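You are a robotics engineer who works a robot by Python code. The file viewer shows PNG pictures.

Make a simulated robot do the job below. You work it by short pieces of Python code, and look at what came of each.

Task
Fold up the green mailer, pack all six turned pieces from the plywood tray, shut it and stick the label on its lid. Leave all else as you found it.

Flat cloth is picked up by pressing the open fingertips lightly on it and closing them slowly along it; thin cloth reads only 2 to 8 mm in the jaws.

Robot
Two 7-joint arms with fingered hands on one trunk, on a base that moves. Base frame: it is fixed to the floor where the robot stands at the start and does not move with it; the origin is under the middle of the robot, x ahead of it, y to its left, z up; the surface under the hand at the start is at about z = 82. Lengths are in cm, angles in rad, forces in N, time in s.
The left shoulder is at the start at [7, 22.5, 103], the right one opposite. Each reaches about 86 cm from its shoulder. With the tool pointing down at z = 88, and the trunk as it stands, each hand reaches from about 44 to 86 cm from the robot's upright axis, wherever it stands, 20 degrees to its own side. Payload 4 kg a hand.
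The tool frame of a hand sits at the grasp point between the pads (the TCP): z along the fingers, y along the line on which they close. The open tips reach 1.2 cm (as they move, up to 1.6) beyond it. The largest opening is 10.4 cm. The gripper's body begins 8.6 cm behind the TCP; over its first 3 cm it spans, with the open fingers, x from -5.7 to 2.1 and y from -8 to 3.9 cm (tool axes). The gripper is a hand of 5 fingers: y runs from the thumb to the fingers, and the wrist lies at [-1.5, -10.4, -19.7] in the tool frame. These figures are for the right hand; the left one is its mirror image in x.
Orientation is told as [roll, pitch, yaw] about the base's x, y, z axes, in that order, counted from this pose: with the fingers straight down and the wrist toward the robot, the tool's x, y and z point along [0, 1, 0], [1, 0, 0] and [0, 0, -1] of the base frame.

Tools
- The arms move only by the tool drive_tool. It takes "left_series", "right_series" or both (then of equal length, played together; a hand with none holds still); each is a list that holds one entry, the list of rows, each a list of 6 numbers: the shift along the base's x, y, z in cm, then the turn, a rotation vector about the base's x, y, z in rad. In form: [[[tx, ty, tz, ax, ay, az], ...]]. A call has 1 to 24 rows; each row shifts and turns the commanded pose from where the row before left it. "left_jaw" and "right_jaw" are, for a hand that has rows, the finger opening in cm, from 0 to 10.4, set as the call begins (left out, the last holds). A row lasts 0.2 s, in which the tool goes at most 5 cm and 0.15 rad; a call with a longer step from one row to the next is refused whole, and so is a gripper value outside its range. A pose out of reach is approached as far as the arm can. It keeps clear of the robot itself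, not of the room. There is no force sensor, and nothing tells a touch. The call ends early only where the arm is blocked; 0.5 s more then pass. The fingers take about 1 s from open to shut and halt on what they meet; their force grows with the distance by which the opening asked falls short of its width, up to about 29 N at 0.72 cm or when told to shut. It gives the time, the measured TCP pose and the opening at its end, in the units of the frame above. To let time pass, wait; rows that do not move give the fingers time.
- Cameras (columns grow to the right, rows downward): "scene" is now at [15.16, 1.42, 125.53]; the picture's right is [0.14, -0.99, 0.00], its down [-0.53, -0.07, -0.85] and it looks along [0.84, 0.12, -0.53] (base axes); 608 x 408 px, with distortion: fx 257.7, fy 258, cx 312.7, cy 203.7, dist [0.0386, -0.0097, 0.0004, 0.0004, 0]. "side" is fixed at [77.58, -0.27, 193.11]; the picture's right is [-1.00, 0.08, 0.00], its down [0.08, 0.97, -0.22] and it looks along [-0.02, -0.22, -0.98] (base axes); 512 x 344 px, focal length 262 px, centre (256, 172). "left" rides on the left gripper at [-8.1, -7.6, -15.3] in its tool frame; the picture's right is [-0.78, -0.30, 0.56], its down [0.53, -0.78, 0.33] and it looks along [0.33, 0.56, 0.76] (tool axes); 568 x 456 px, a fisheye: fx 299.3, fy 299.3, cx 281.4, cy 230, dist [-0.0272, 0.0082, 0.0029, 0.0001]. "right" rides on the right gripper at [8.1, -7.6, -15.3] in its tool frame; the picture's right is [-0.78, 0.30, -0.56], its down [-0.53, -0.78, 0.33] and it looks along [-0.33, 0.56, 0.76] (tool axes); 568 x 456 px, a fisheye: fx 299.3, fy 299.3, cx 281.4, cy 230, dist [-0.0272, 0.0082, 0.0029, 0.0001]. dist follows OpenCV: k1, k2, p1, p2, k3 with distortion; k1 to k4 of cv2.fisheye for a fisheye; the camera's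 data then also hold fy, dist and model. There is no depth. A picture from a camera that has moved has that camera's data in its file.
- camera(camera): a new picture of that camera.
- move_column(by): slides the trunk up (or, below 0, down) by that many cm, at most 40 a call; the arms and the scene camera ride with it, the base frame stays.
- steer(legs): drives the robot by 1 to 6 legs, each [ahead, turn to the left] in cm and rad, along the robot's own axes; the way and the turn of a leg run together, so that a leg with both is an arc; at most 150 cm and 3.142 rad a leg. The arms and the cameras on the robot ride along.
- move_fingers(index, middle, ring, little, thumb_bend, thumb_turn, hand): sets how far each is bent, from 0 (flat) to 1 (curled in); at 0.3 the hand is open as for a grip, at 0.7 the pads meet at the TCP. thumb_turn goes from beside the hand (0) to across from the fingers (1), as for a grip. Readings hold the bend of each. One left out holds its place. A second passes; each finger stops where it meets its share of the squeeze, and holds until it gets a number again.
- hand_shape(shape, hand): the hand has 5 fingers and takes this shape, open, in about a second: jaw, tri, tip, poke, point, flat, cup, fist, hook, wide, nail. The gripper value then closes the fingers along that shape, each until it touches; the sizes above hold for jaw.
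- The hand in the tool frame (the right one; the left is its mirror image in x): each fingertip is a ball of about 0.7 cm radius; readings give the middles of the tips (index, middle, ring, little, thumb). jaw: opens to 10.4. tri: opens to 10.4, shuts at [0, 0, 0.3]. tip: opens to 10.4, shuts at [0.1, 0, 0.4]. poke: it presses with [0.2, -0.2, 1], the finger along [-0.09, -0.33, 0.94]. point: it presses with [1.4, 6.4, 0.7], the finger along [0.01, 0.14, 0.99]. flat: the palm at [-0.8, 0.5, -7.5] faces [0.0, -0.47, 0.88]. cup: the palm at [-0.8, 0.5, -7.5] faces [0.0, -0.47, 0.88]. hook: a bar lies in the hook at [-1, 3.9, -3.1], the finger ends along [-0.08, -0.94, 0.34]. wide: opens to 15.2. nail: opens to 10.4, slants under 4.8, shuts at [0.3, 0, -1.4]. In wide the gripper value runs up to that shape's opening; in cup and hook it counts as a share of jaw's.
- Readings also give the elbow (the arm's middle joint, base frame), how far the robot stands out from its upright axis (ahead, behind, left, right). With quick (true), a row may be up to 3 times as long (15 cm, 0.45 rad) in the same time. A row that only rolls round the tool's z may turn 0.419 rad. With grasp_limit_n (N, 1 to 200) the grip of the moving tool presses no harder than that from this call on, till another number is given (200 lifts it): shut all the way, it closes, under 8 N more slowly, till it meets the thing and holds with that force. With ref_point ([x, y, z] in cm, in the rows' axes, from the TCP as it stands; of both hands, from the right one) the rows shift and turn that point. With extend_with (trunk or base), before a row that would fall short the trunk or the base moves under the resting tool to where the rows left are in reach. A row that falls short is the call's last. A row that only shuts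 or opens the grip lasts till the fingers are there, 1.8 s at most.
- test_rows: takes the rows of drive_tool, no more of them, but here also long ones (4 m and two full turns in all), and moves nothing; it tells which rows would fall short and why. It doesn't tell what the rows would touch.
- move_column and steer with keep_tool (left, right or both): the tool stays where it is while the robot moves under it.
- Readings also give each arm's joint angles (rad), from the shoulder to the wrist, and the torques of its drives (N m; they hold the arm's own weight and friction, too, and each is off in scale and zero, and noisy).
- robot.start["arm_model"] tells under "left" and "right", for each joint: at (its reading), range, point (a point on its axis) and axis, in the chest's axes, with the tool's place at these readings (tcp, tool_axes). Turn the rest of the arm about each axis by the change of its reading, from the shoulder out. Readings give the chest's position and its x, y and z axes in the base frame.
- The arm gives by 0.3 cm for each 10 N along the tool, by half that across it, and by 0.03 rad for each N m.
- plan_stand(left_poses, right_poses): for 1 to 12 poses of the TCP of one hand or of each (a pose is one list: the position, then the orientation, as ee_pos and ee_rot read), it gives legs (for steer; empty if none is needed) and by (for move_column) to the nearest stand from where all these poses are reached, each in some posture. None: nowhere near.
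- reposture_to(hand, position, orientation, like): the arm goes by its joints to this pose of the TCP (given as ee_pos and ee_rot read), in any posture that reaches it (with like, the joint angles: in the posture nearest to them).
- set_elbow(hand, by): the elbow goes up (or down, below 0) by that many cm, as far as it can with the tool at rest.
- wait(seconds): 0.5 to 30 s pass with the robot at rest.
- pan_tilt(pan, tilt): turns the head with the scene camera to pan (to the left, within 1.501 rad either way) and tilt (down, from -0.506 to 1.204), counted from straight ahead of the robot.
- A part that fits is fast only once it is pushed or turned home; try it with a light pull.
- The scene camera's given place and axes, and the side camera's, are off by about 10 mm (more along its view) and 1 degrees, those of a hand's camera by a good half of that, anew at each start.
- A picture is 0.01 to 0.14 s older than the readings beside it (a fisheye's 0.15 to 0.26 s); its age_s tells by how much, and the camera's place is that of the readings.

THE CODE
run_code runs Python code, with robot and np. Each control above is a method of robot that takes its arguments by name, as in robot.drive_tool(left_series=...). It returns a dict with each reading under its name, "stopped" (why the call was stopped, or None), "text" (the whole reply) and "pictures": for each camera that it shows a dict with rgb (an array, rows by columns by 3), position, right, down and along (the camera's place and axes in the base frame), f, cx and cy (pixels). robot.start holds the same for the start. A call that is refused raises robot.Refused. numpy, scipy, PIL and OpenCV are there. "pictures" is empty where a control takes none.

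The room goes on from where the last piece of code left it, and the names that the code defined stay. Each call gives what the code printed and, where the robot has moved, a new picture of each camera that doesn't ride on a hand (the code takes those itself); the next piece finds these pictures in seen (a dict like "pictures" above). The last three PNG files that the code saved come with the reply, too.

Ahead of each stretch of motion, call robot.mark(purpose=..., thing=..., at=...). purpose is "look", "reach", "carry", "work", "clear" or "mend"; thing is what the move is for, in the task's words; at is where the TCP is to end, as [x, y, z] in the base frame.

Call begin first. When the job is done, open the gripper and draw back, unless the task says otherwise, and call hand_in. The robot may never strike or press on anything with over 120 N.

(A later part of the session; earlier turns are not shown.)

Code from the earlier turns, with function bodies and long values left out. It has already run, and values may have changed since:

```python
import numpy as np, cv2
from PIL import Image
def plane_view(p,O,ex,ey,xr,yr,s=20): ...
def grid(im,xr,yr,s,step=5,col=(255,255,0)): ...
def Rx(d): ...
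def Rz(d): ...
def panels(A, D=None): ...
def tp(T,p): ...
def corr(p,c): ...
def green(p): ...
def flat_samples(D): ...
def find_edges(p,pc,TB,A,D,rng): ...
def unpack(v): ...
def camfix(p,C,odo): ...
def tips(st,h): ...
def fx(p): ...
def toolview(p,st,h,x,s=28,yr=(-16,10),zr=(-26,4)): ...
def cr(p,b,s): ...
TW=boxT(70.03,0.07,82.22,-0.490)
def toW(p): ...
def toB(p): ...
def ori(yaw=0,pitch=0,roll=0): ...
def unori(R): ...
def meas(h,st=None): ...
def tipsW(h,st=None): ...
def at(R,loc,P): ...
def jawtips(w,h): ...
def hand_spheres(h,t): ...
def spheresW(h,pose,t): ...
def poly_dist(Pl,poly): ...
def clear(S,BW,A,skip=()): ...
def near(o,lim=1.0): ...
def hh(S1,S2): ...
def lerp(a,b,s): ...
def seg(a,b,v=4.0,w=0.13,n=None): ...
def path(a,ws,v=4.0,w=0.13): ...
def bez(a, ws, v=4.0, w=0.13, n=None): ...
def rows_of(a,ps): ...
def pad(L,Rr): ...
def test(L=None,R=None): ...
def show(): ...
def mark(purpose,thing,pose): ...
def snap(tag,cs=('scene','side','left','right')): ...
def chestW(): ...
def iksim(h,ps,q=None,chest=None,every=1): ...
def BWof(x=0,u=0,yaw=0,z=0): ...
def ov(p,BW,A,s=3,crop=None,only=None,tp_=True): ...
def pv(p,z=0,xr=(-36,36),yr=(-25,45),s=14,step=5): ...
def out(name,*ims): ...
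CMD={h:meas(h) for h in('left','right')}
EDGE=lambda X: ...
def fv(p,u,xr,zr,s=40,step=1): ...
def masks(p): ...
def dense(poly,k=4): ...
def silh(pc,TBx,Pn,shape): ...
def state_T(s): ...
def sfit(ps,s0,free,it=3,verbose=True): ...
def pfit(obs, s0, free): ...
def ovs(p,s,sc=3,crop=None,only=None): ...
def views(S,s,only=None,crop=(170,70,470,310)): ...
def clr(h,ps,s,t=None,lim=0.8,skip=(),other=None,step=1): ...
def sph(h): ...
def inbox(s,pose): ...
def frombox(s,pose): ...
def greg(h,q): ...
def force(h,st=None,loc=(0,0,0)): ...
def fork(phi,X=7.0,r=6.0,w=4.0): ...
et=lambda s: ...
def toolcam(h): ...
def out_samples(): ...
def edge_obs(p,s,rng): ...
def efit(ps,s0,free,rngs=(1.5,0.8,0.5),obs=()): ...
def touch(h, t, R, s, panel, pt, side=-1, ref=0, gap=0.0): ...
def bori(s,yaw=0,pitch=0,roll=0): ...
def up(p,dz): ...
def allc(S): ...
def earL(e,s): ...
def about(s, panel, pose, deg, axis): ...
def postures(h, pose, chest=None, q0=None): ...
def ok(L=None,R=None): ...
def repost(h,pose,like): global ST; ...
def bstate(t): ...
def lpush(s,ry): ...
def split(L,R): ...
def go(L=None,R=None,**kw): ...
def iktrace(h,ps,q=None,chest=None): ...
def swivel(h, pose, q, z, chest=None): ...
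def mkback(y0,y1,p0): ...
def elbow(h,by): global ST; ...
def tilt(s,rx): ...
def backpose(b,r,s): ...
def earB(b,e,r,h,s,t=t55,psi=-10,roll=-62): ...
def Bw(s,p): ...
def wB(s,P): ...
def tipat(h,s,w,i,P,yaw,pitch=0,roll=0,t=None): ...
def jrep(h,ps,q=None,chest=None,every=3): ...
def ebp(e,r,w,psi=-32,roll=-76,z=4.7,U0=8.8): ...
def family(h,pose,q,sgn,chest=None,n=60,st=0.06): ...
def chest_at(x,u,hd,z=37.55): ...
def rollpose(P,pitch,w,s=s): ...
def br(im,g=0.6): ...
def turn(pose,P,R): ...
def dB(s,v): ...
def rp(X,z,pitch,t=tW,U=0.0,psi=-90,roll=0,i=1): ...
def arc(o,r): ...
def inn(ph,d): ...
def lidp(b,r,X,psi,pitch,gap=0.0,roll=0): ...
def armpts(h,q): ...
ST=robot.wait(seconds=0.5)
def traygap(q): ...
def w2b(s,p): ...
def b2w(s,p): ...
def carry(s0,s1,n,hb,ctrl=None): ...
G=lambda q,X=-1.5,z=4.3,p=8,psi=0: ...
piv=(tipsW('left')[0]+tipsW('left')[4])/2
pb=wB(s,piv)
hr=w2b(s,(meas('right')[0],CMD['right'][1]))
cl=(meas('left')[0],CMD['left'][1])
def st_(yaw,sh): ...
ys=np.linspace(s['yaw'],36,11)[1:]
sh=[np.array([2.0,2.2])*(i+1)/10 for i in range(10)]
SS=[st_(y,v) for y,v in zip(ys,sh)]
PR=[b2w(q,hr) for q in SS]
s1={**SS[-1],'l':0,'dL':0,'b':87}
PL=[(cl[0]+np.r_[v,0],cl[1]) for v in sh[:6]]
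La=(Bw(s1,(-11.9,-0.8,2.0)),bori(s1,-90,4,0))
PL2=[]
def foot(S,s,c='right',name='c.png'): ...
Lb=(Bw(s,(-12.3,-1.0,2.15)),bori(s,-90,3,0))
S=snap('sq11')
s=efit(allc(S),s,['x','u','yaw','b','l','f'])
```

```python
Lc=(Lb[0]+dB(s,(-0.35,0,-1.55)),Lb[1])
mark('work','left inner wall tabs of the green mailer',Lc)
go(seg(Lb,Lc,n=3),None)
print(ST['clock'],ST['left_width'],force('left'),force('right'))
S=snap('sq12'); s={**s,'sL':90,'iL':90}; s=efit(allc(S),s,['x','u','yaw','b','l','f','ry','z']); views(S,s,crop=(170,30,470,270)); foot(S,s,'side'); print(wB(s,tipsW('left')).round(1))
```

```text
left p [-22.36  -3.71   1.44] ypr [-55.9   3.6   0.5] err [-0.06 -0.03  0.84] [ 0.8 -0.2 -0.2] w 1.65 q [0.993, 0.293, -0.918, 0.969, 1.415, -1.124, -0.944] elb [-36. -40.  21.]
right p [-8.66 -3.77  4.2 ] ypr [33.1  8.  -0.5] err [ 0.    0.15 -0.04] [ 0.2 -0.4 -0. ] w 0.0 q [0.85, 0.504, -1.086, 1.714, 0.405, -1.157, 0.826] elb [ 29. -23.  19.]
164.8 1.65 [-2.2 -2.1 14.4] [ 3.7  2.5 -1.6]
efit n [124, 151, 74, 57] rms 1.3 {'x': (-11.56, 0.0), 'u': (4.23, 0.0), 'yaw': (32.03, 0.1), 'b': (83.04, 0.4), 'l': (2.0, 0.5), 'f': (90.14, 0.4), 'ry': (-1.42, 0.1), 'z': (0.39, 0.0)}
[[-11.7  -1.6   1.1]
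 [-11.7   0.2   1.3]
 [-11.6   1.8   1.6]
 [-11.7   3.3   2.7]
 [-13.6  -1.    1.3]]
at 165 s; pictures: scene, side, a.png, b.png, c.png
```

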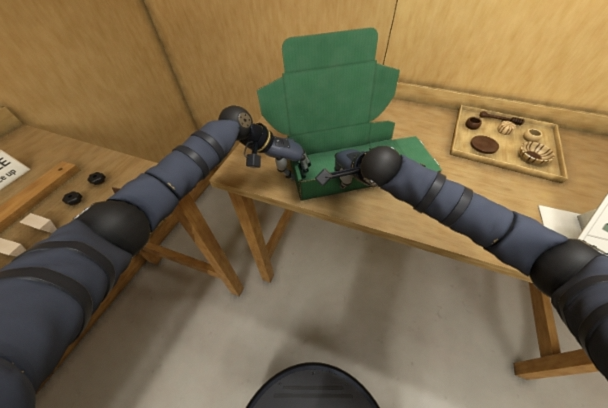

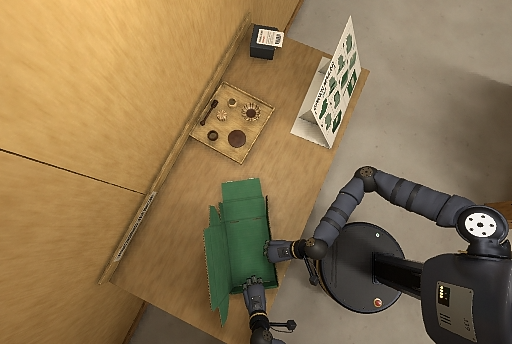

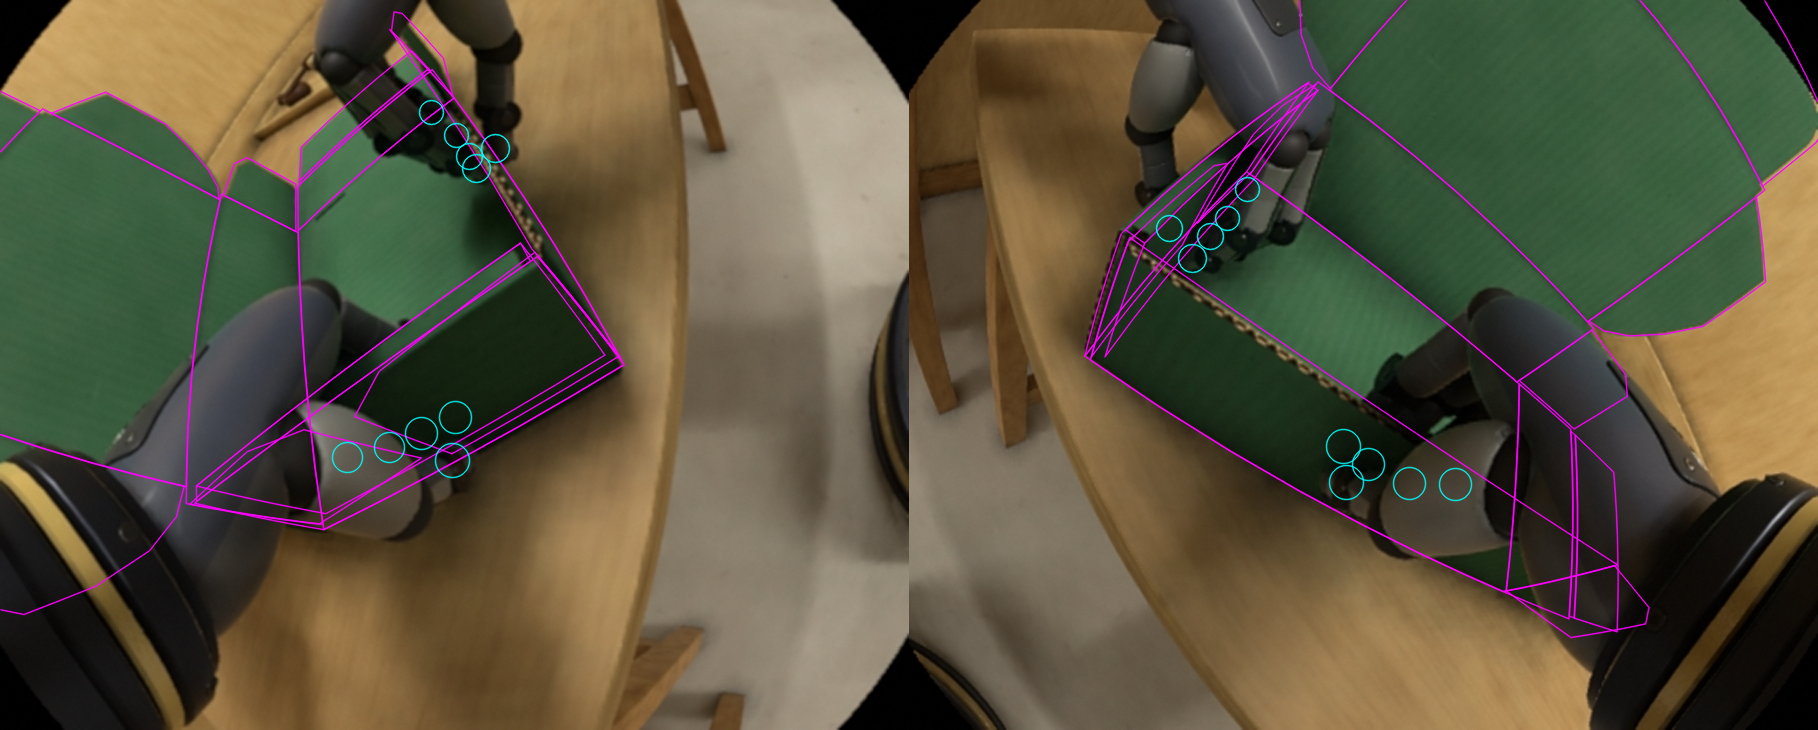

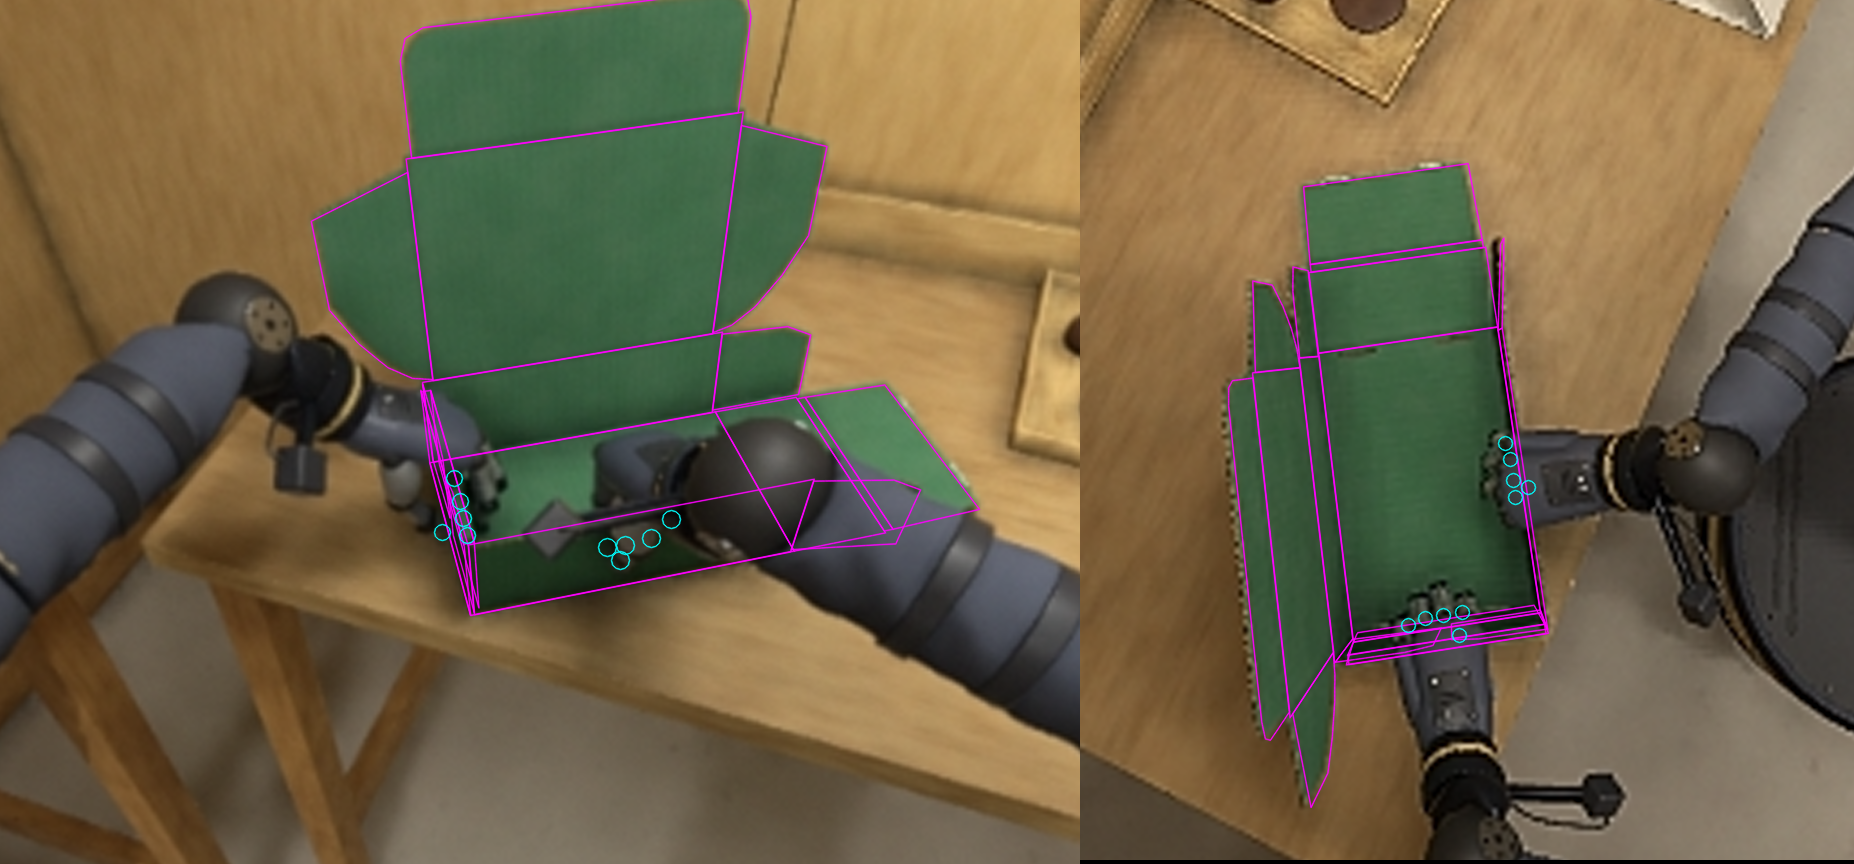

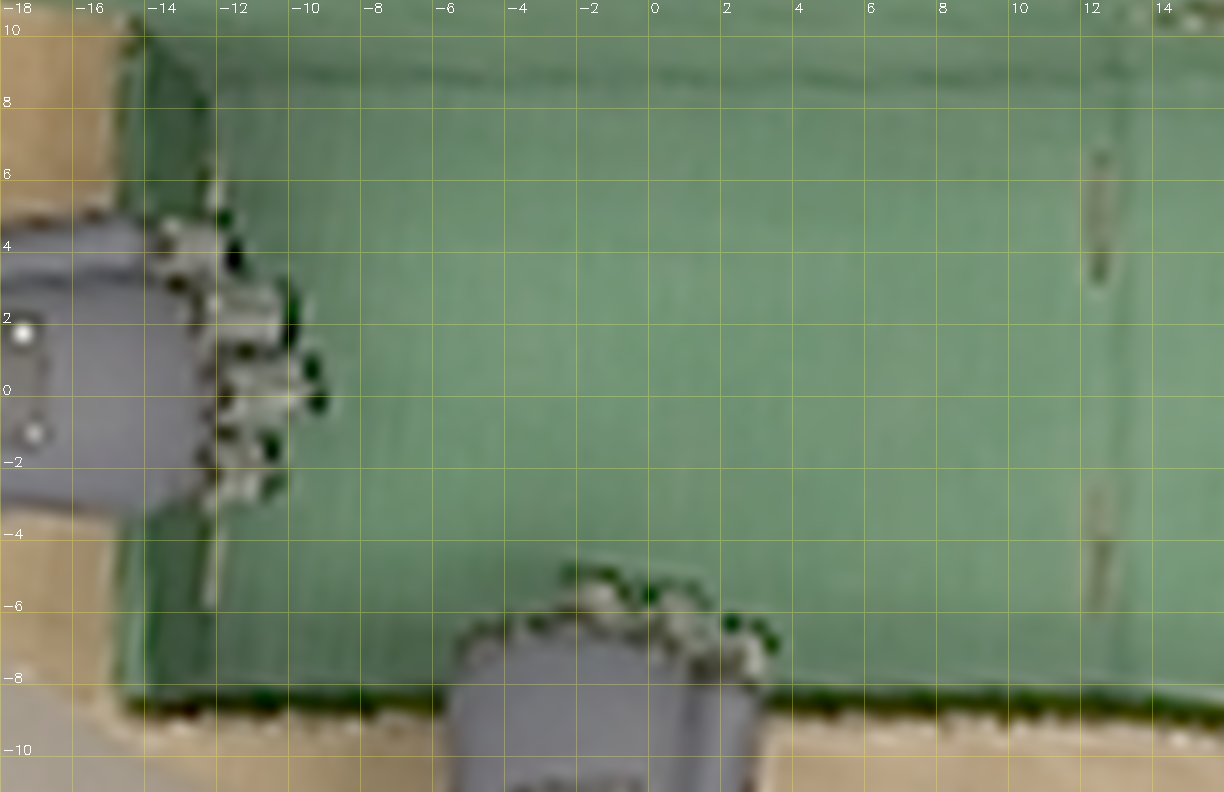

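```python
s={**s,'ry':0,'z':0}
Ld=(Bw(s,(-12.6,-1.0,2.6)),bori(s,-90,3,0))
mark('work','left inner wall tabs of the green mailer',Ld)
go([up(Lc,0.9),Ld],[up(CMD['right'],-0.3),up(CMD['right'],-0.5)],lj=4.2)
print(ST['clock'],ST['left_width'],force('left'),force('right'))
S=snap('sq13'); s=efit(allc(S),s,['x','u','yaw','b','l','f','ry','z']); foot(S,s,'side'); print(wB(s,tipsW('left')).round(1))
pr_=dict(S['right'],rgb=br(S['right']['rgb'],0.5)); pl_=dict(S['left'],rgb=br(S['left']['rgb'],0.5))
out('a.png',ovs(pr_,s,5,(100,40,290,240),only=['zz']),ovs(pl_,s,5,(230,130,410,330),only=['zz']))
out('b.png',ovs(pr_,s,5,(100,40,290,240),only=['oL','sL','iL']),ovs(pl_,s,5,(230,130,410,330),only=['oL','sL','f']))
```

```text
left p [-21.76  -3.57   2.52] ypr [-58.    3.1   0.2] err [-0.05 -0.27 -0.08] [ 0.2  0.  -0. ] w 3.41 q [1.019, 0.278, -0.92, 0.962, 1.421, -1.162, -0.949] elb [-36. -39.  22.]
right p [-8.77 -3.84  3.96] ypr [33.3  8.3 -0.2] err [-0.1   0.09  0.22] [0.4 0.  0.2] w 0.0 q [0.845, 0.501, -1.086, 1.714, 0.4, -1.152, 0.829] elb [ 29. -23.  19.]
165.7 3.41 [ 0.5 -0.3  0.1] [ 1.5 -0.1  3.7]
efit n [125, 149, 73, 63] rms 1.33 {'x': (-11.67, 0.0), 'u': (4.26, 0.0), 'yaw': (31.04, 0.1), 'b': (83.53, 0.4), 'l': (1.61, 0.6), 'f': (89.82, 0.4), 'ry': (-0.07, 0.1), 'z': (0.11, 0.0)}
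[[-10.   -2.    2.1]
 [ -9.9  -0.3   2.3]
 [ -9.9   1.3   2.6]
 [-10.1   2.8   3.8]
 [-14.5  -1.6   2.1]]
at 166 s; pictures: scene, side, c.png, a.png, b.png
```

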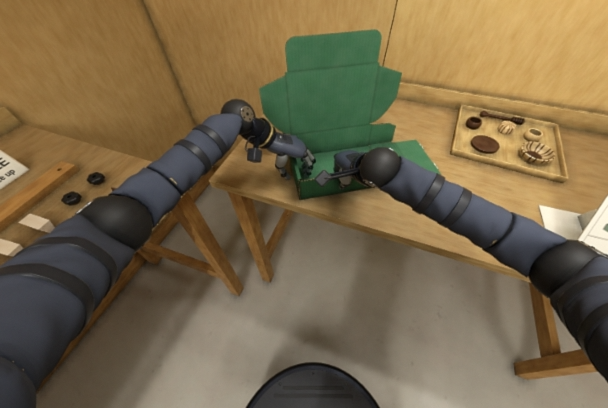

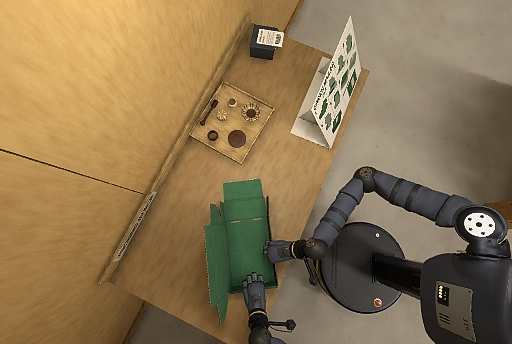

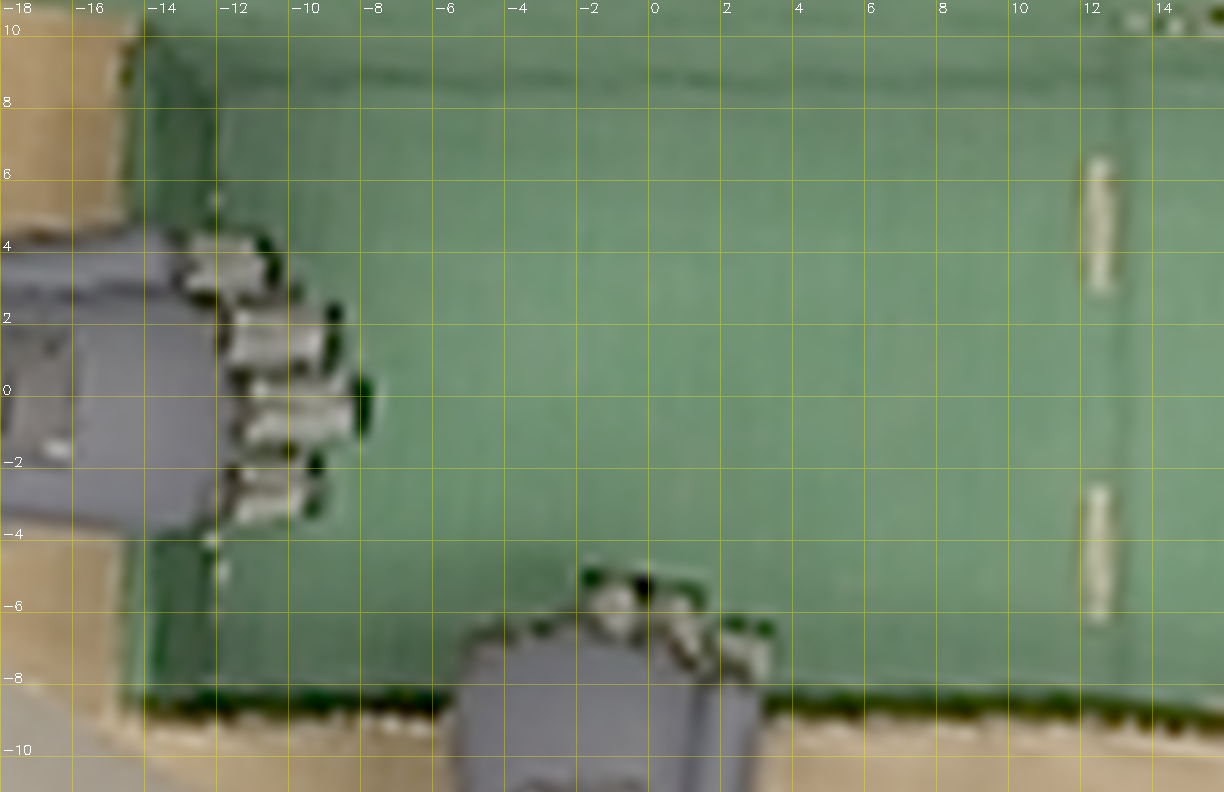

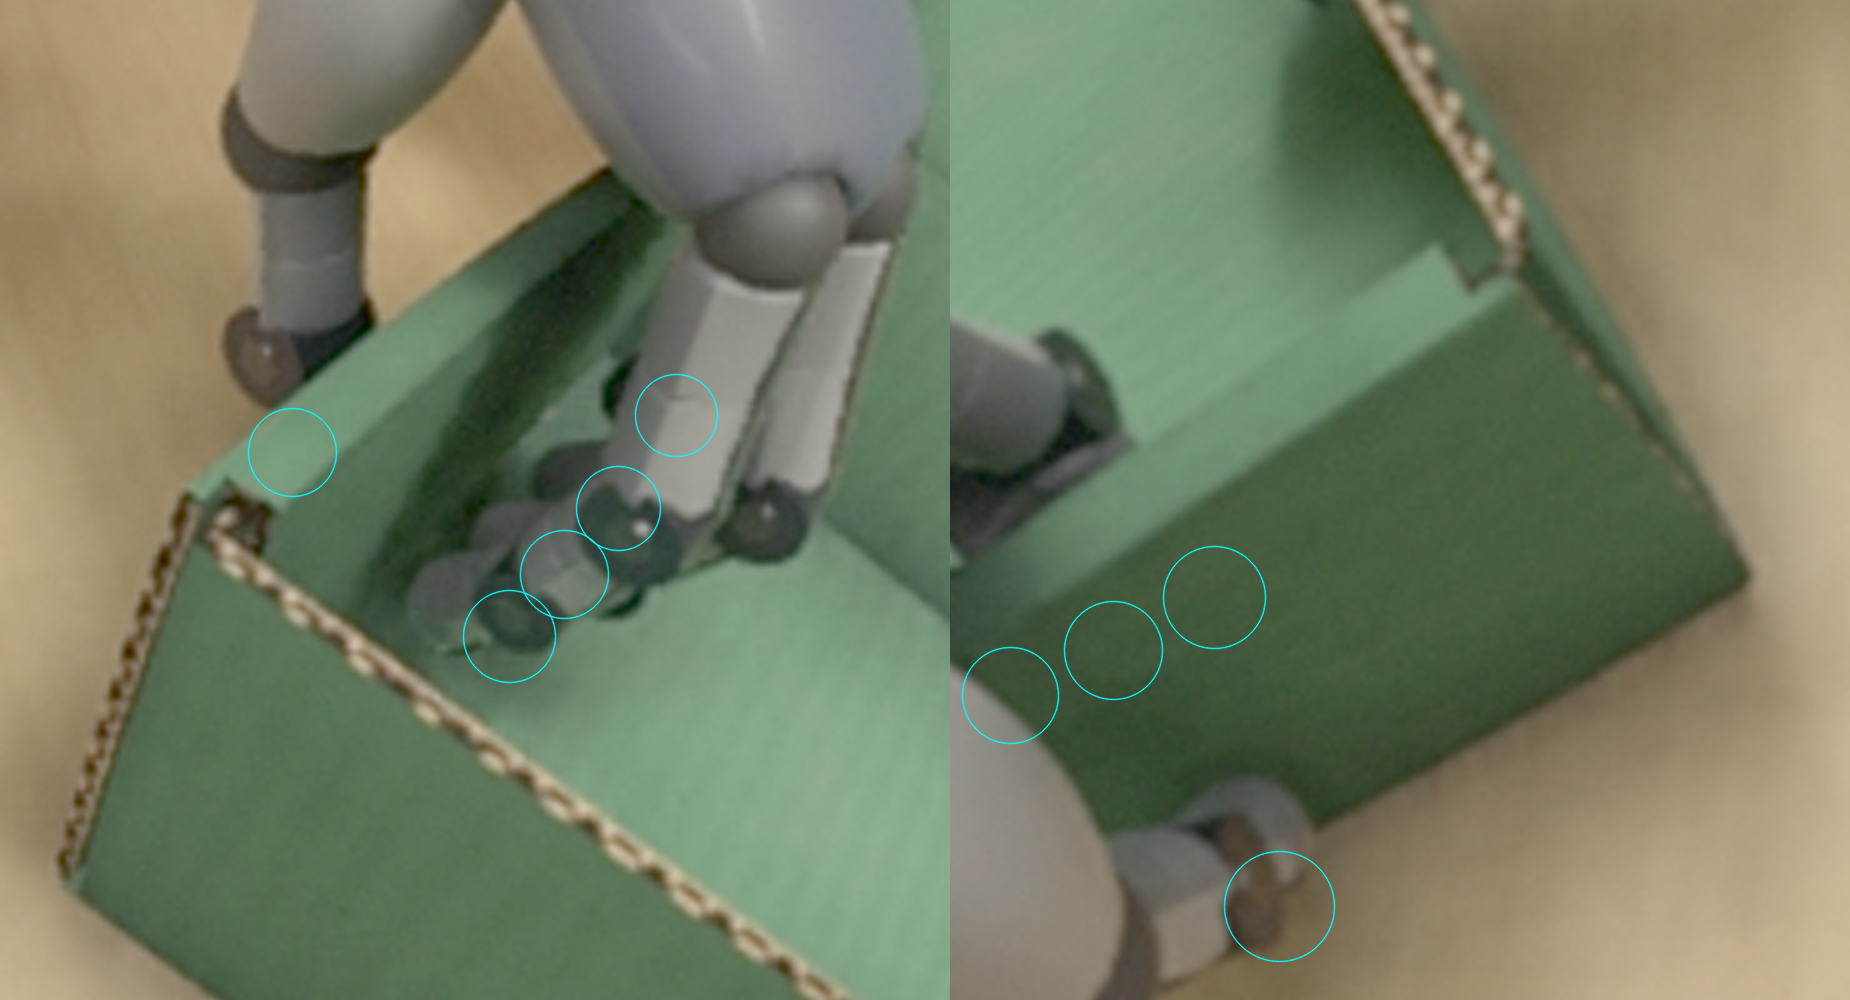

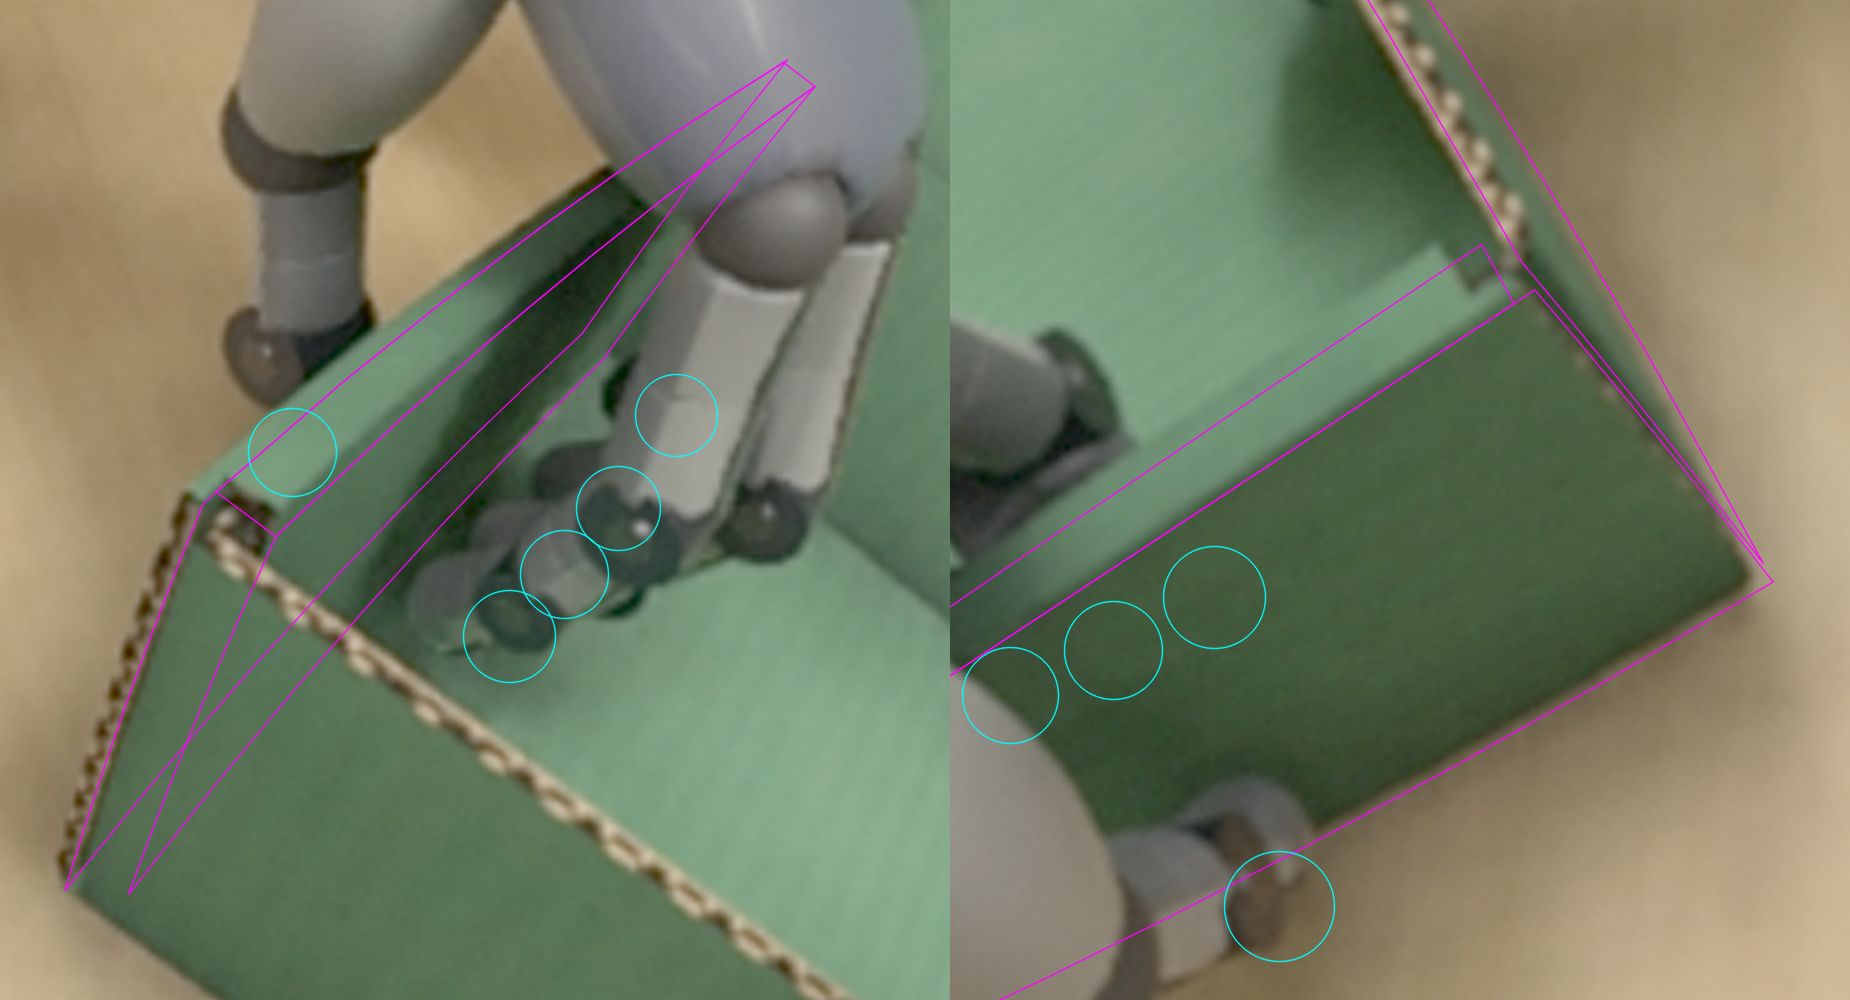

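```python
s={**s,'ry':0,'z':0}; s=efit(allc(snap('x')),s,['x','u','yaw','b','l','f']); BS=dict(s)
t4=jawtips(4.2,'left')
Lt=tipat('left',s,0,1,(-12.45,0.3,8.7),-90,0,0,t=t4)
PL=[up(Ld,3.5),up(Ld,7.3),up(Lt,1.6),up(Lt,0.5),up(Lt,-0.4),up(Lt,-1.1)]
print(ok(PL))
mark('work','left inner wall tabs of the green mailer',PL[-1])
go(PL,None)
print(force('left'),force('right'),wB(s,tipsW('left')).round(1))
S=snap('top'); s=efit(allc(S),s,['x','u','yaw','b','l','f']); foot(S,s,'side')
pr_=dict(S['right'],rgb=br(S['right']['rgb'],0.5)); pl_=dict(S['left'],rgb=br(S['left']['rgb'],0.5))
out('a.png',ovs(pr_,s,5,(100,20,290,220),only=['zz']),ovs(pl_,s,5,(200,150,400,350),only=['zz']))
```

```text
efit n [124, 143, 71, 58] rms 1.44 {'x': (-11.68, 0.0), 'u': (4.34, 0.0), 'yaw': (31.11, 0.1), 'b': (84.11, 0.4), 'l': (0.88, 0.6), 'f': (89.35, 0.4)}
True
left p [-24.23  -4.42   9.13] ypr [-58.9   0.9   0.3] err [ 0.09 -0.2   1.05] [ 0.7 -0.6 -0. ] w 4.22 q [1.114, 0.346, -0.922, 1.044, 1.447, -1.286, -0.876] elb [-38. -39.  25.]
right p [-8.8  -4.06  3.89] ypr [33.2  8.3 -0.3] err [-0.14 -0.14  0.15] [ 0.4 -0.1  0.1] w 0.0 q [0.841, 0.501, -1.087, 1.71, 0.398, -1.148, 0.829] elb [ 29. -24.  18.]
[ 1.8 -0.4 13.2] [-1.1  2.3  1.7] [[-12.6  -1.6   8.8]
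 [-12.5   0.1   8.9]
 [-12.5   1.8   9.2]
 [-12.2   3.3  10.4]
 [-18.2  -1.1   8.7]]
efit n [145, 136, 118, 62] rms 1.47 {'x': (-11.86, 0.0), 'u': (4.18, 0.0), 'yaw': (30.54, 0.1), 'b': (83.81, 0.4), 'l': (1.36, 0.5), 'f': (88.35, 0.4)}
at 168 s; pictures: scene, side, c.png, a.png
```

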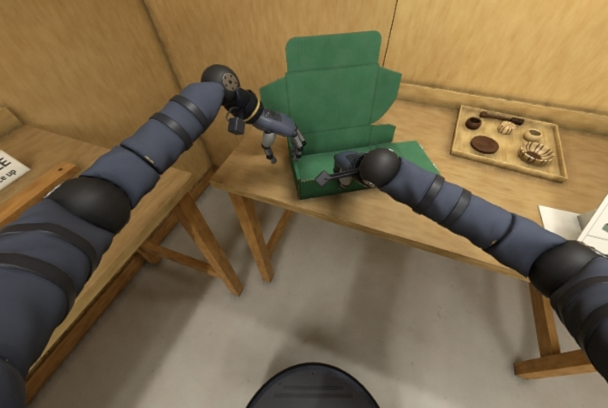

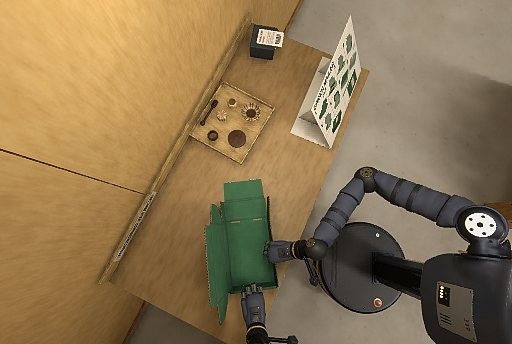

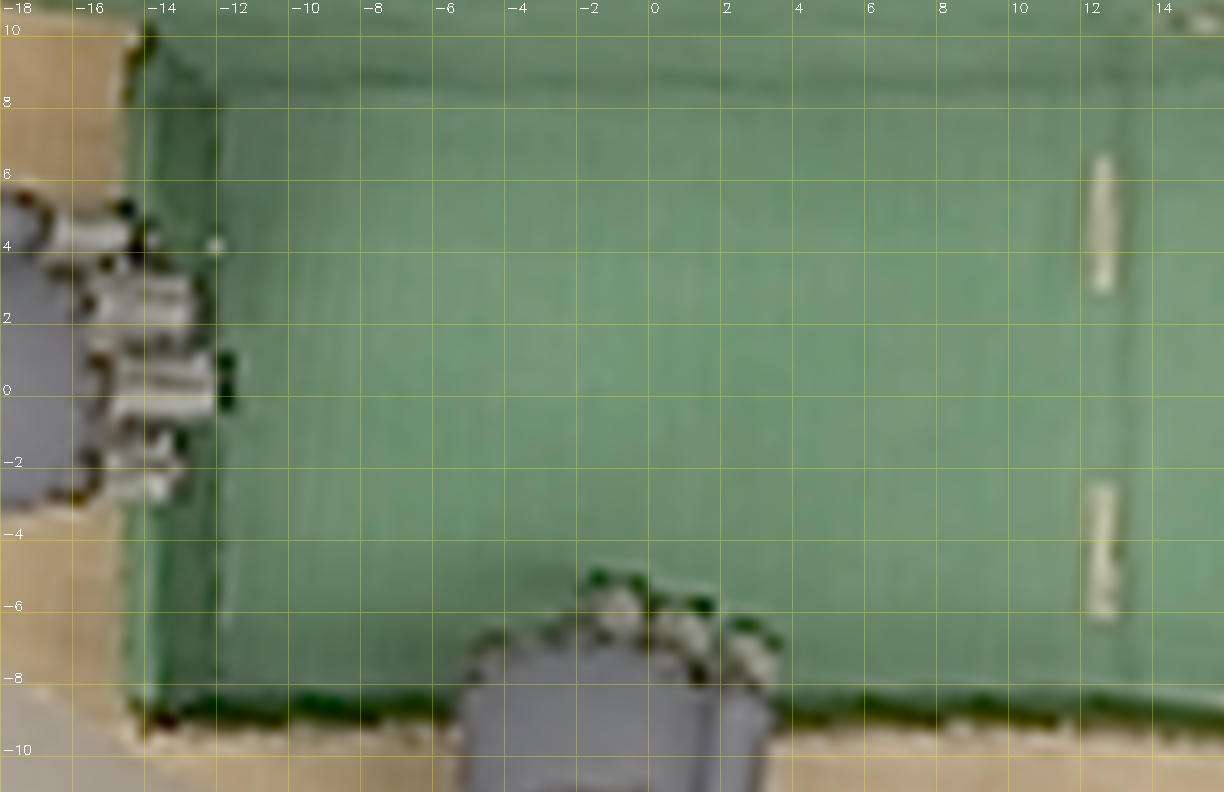

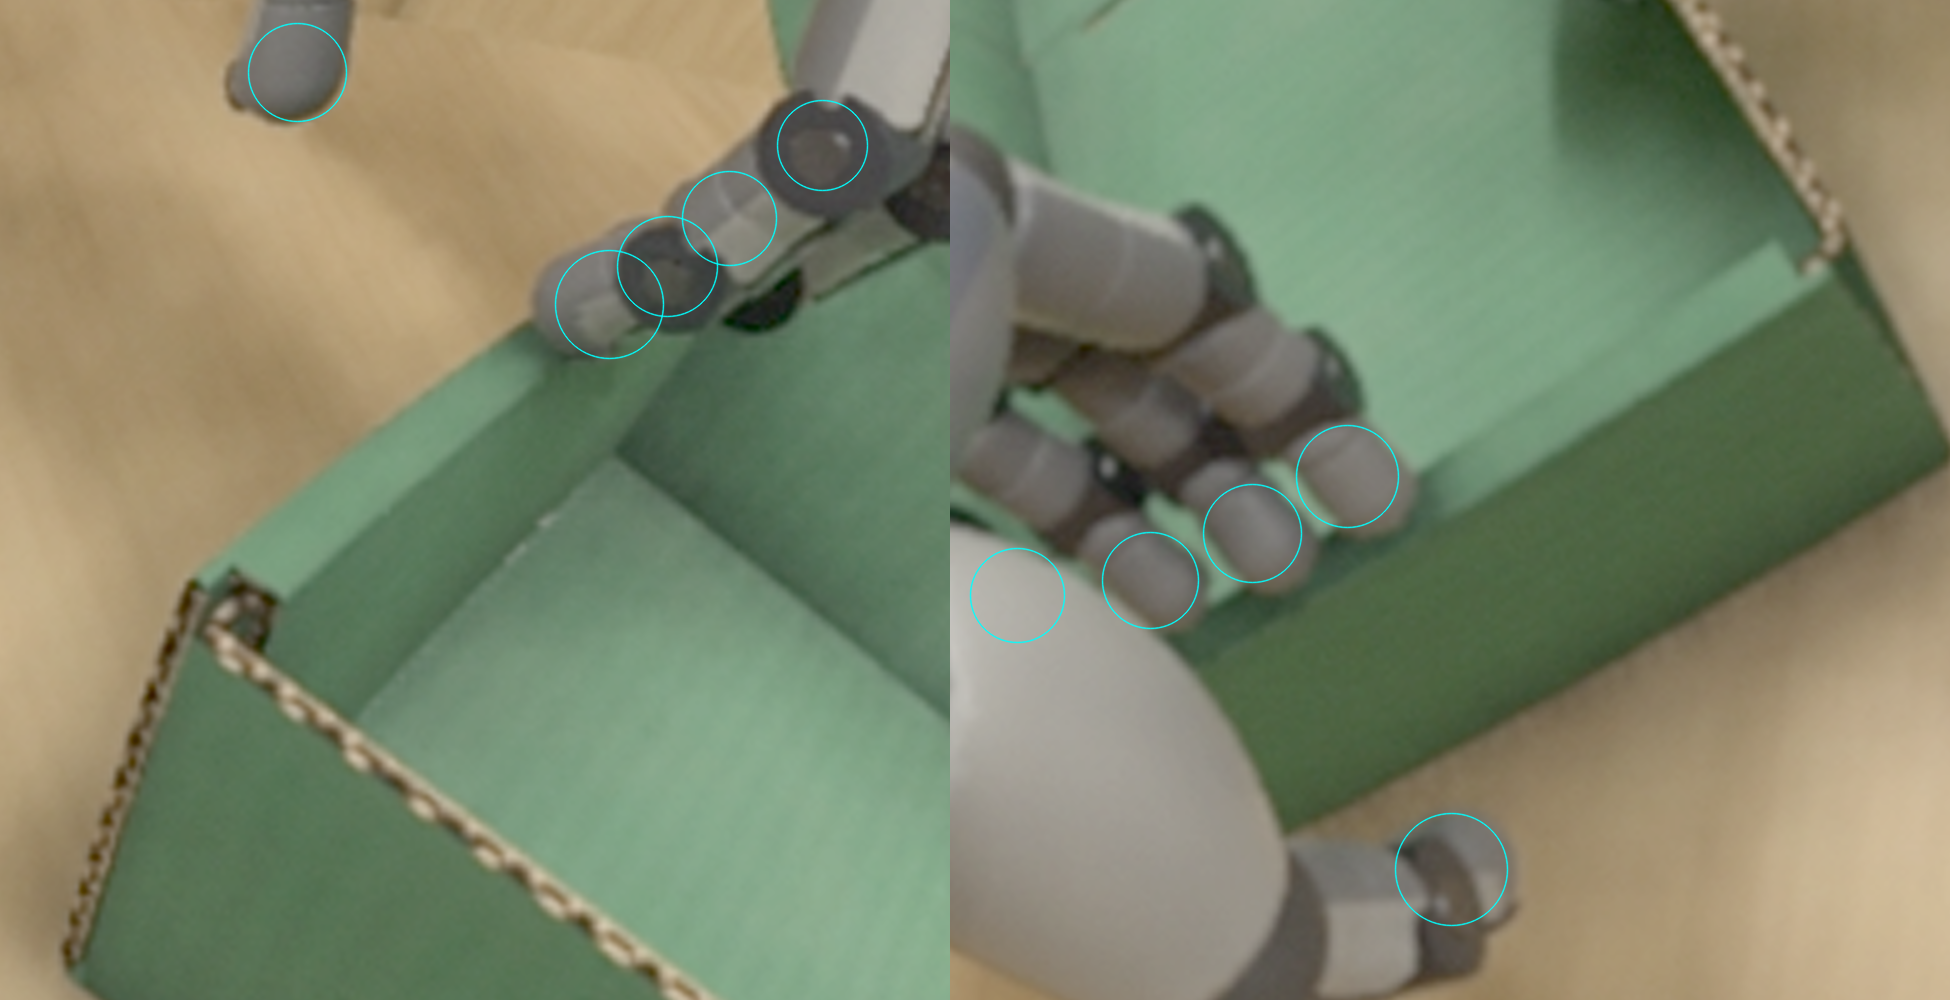

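```python
BS={**s,'l':0,'b':84.5,'f':88,'efR':-5,'ebR':0}; s=dict(BS)
hr=w2b(s,(meas('right')[0]+[0,0,0.08],CMD['right'][1])); print(hr[0],unori(hr[1]))
s2={**s,'x':-3.0,'u':1.0,'yaw':-42}
PR,SS=carry(s,s2,12,hr,ctrl=(-3,-1.5)); print([traygap(q) for q in SS]); qr=jrep('right',PR)
c=CMD['left']; Lh=(np.array([-34.,-20,17]),ori(-48,8,0))
PL=[up(c,1.2),up(c,3.5)]+bez(up(c,3.5),[(np.array([-31.,-8,16]),c[1]),Lh],v=4)
PRd=[CMD['right']]*2+PR; PLp=pad(PL,PRd)[0][0]
for i in range(0,len(PRd),2):
    q=([s,s]+SS)[i]; SL=spheresW('left',PLp[i],t4); print(i,near(clear(SL,state_T(q),q),3),hh(SL,spheresW('right',PRd[i],ST['right_fingertips'])))
print(hh(spheresW('left',Lh,t4),spheresW('right',PR[-1],ST['right_fingertips'])),ok(PLp,PRd))
for P in [(13,-8.6,0),(13,8.6,0),(29.3,-8,0),(29.3,8,0),(27,0,0),(12.6,0,0)]: print(P,Bw(s2,P).round(1))
```

```text
[-1.555 -8.655  3.97 ] [2.575 8.    0.   ]
[7.5, 7.1, 7.7, 9.9, 12.9, 16.1, 18.3, 20.3, 21.9, 22.6, 23.1, 22.5]
   0 [ 0.83  0.44 -1.09  1.72  0.3  -1.26  0.95] e 0.0 elb [ 27. -24.  18.] marg 0.75
   3 [ 0.81  0.25 -1.1   1.66  0.09 -1.55  1.22] e 0.0 elb [ 21. -25.  16.] marg 0.45
   6 [ 0.82  0.1  -1.09  1.52 -0.03 -1.77  1.42] e 0.0 elb [ 17. -26.  16.] marg 0.24
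   9 [ 0.84 -0.   -1.03  1.35 -0.1  -1.92  1.59] e 0.0 elb [ 13. -26.  16.] marg 0.09
   11 [ 0.86 -0.04 -0.97  1.22 -0.12 -1.98  1.69] e 0.0 elb [ 12. -26.  17.] marg 0.03
0 {'sL': (0.1, 1), 'iL': (0.3, 1), 'oL': (0.6, 1), 'efL': (1.2, 0), 'ebL': (1.2, 2)} (8.3, 11, 20)
2 {} (10.5, 11, 20)
4 {} (10.0, 10, 22)
6 {} (7.2, 10, 22)
8 {} (4.9, 11, 22)
10 {} (4.3, 11, 22)
12 {} (6.5, 11, 22)
(8.6, 11, 22) True
(13, -8.6, 0) [  0.9 -14.1   0. ]
(13, 8.6, 0) [12.4 -1.3  0. ]
(29.3, -8, 0) [ 13.4 -24.6   0. ]
(29.3, 8, 0) [ 24.1 -12.7   0. ]
(27, 0, 0) [ 17.1 -17.1   0. ]
(12.6, 0, 0) [ 6.4 -7.4  0. ]
at 168 s; pictures: scene, side
```

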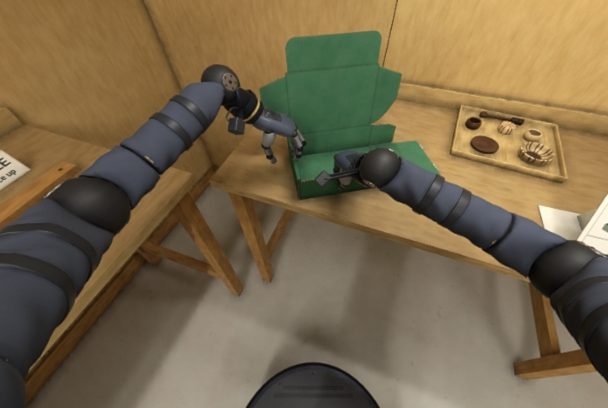

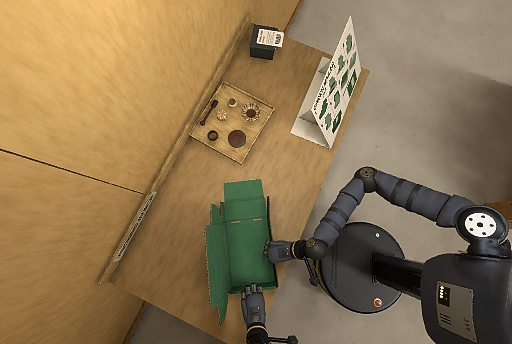

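```python
s2={**s,'x':-2.0,'u':0.5,'yaw':-44}
PR,SS=carry(s,s2,13,hr,ctrl=(-3.3,-1.3))
PR=[(p[0],p[1]@Rx(0)) for p in PR]
PR=[(p[0],bori(q,2.6,8+8*(i+1)/13,0)) for i,(p,q) in enumerate(zip(PR,SS))]
print([traygap(q) for q in SS]); qr=jrep('right',PR,every=12)
Lh=(np.array([-37.,-20,18]),ori(-46,8,0))
PL=[up(c,1.2),up(c,3.5)]+bez(up(c,3.5),[(np.array([-34.,-8,17]),c[1]),Lh],v=4)
PRd=[CMD['right']]*2+PR; PLp=pad(PL,PRd)[0][0]
print(min(hh(spheresW('left',PLp[i],t4),spheresW('right',PRd[i],ST['right_fingertips'])) for i in range(len(PRd))))
mark('carry','green mailer',PR[-1])
go(PL,PRd)
S=snap('t2'); s=sfit(allc(S),s2,['x','u','yaw']); s=efit(allc(S),s,['x','u','yaw','b','l','f','ry','rx']); views(S,s,crop=(220,30,520,270)); print(force('right'),unori(w2b(s,meas('right'))[1]))
```

```text
[7.5, 7.1, 7.4, 9.3, 12.0, 15.1, 17.7, 19.5, 21.5, 22.3, 23.1, 23.2, 22.2]
   0 [ 0.82  0.44 -1.09  1.72  0.3  -1.25  0.95] e 0.0 elb [ 27. -24.  18.] marg 0.76
   12 [ 0.78 -0.11 -0.9   1.2  -0.41 -1.99  1.63] e 0.0 elb [ 10. -29.  15.] marg 0.01
(7.2, 10, 22)
left p [-37.15 -20.31  18.03] ypr [-45.9   8.    0.1] err [-0.15 -0.31  0.03] [0.1 0.1 0.1] w 4.19 q [0.853, 1.007, -0.639, 1.723, 1.7, -1.255, -0.634] elb [-51. -58.  27.]
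right p [-9.34 -4.53  3.82] ypr [-41.3  15.8  -0.3] err [-0.21  0.12 -0.15] [-0.3 -0.1  0.1] w 0.0 q [0.796, -0.103, -0.937, 1.199, -0.368, -2.007, 1.646] elb [ 10. -28.  16.]
sfit 8496 -> 3891 {'x': -1.6, 'u': 0.2, 'yaw': -48.32}
efit n [111, 130, 105, 94] rms 1.59 {'x': (-1.8, 0.0), 'u': (0.06, 0.0), 'yaw': (-47.57, 0.1), 'b': (81.21, 0.4), 'l': (3.95, 0.5), 'f': (89.63, 0.5), 'ry': (0.14, 0.1), 'rx': (0.22, 0.1)}
[ 1.5  0.6 -2.1] [ 6.298 15.577 -0.391]
at 171 s; pictures: scene, side, a.png, b.png
```

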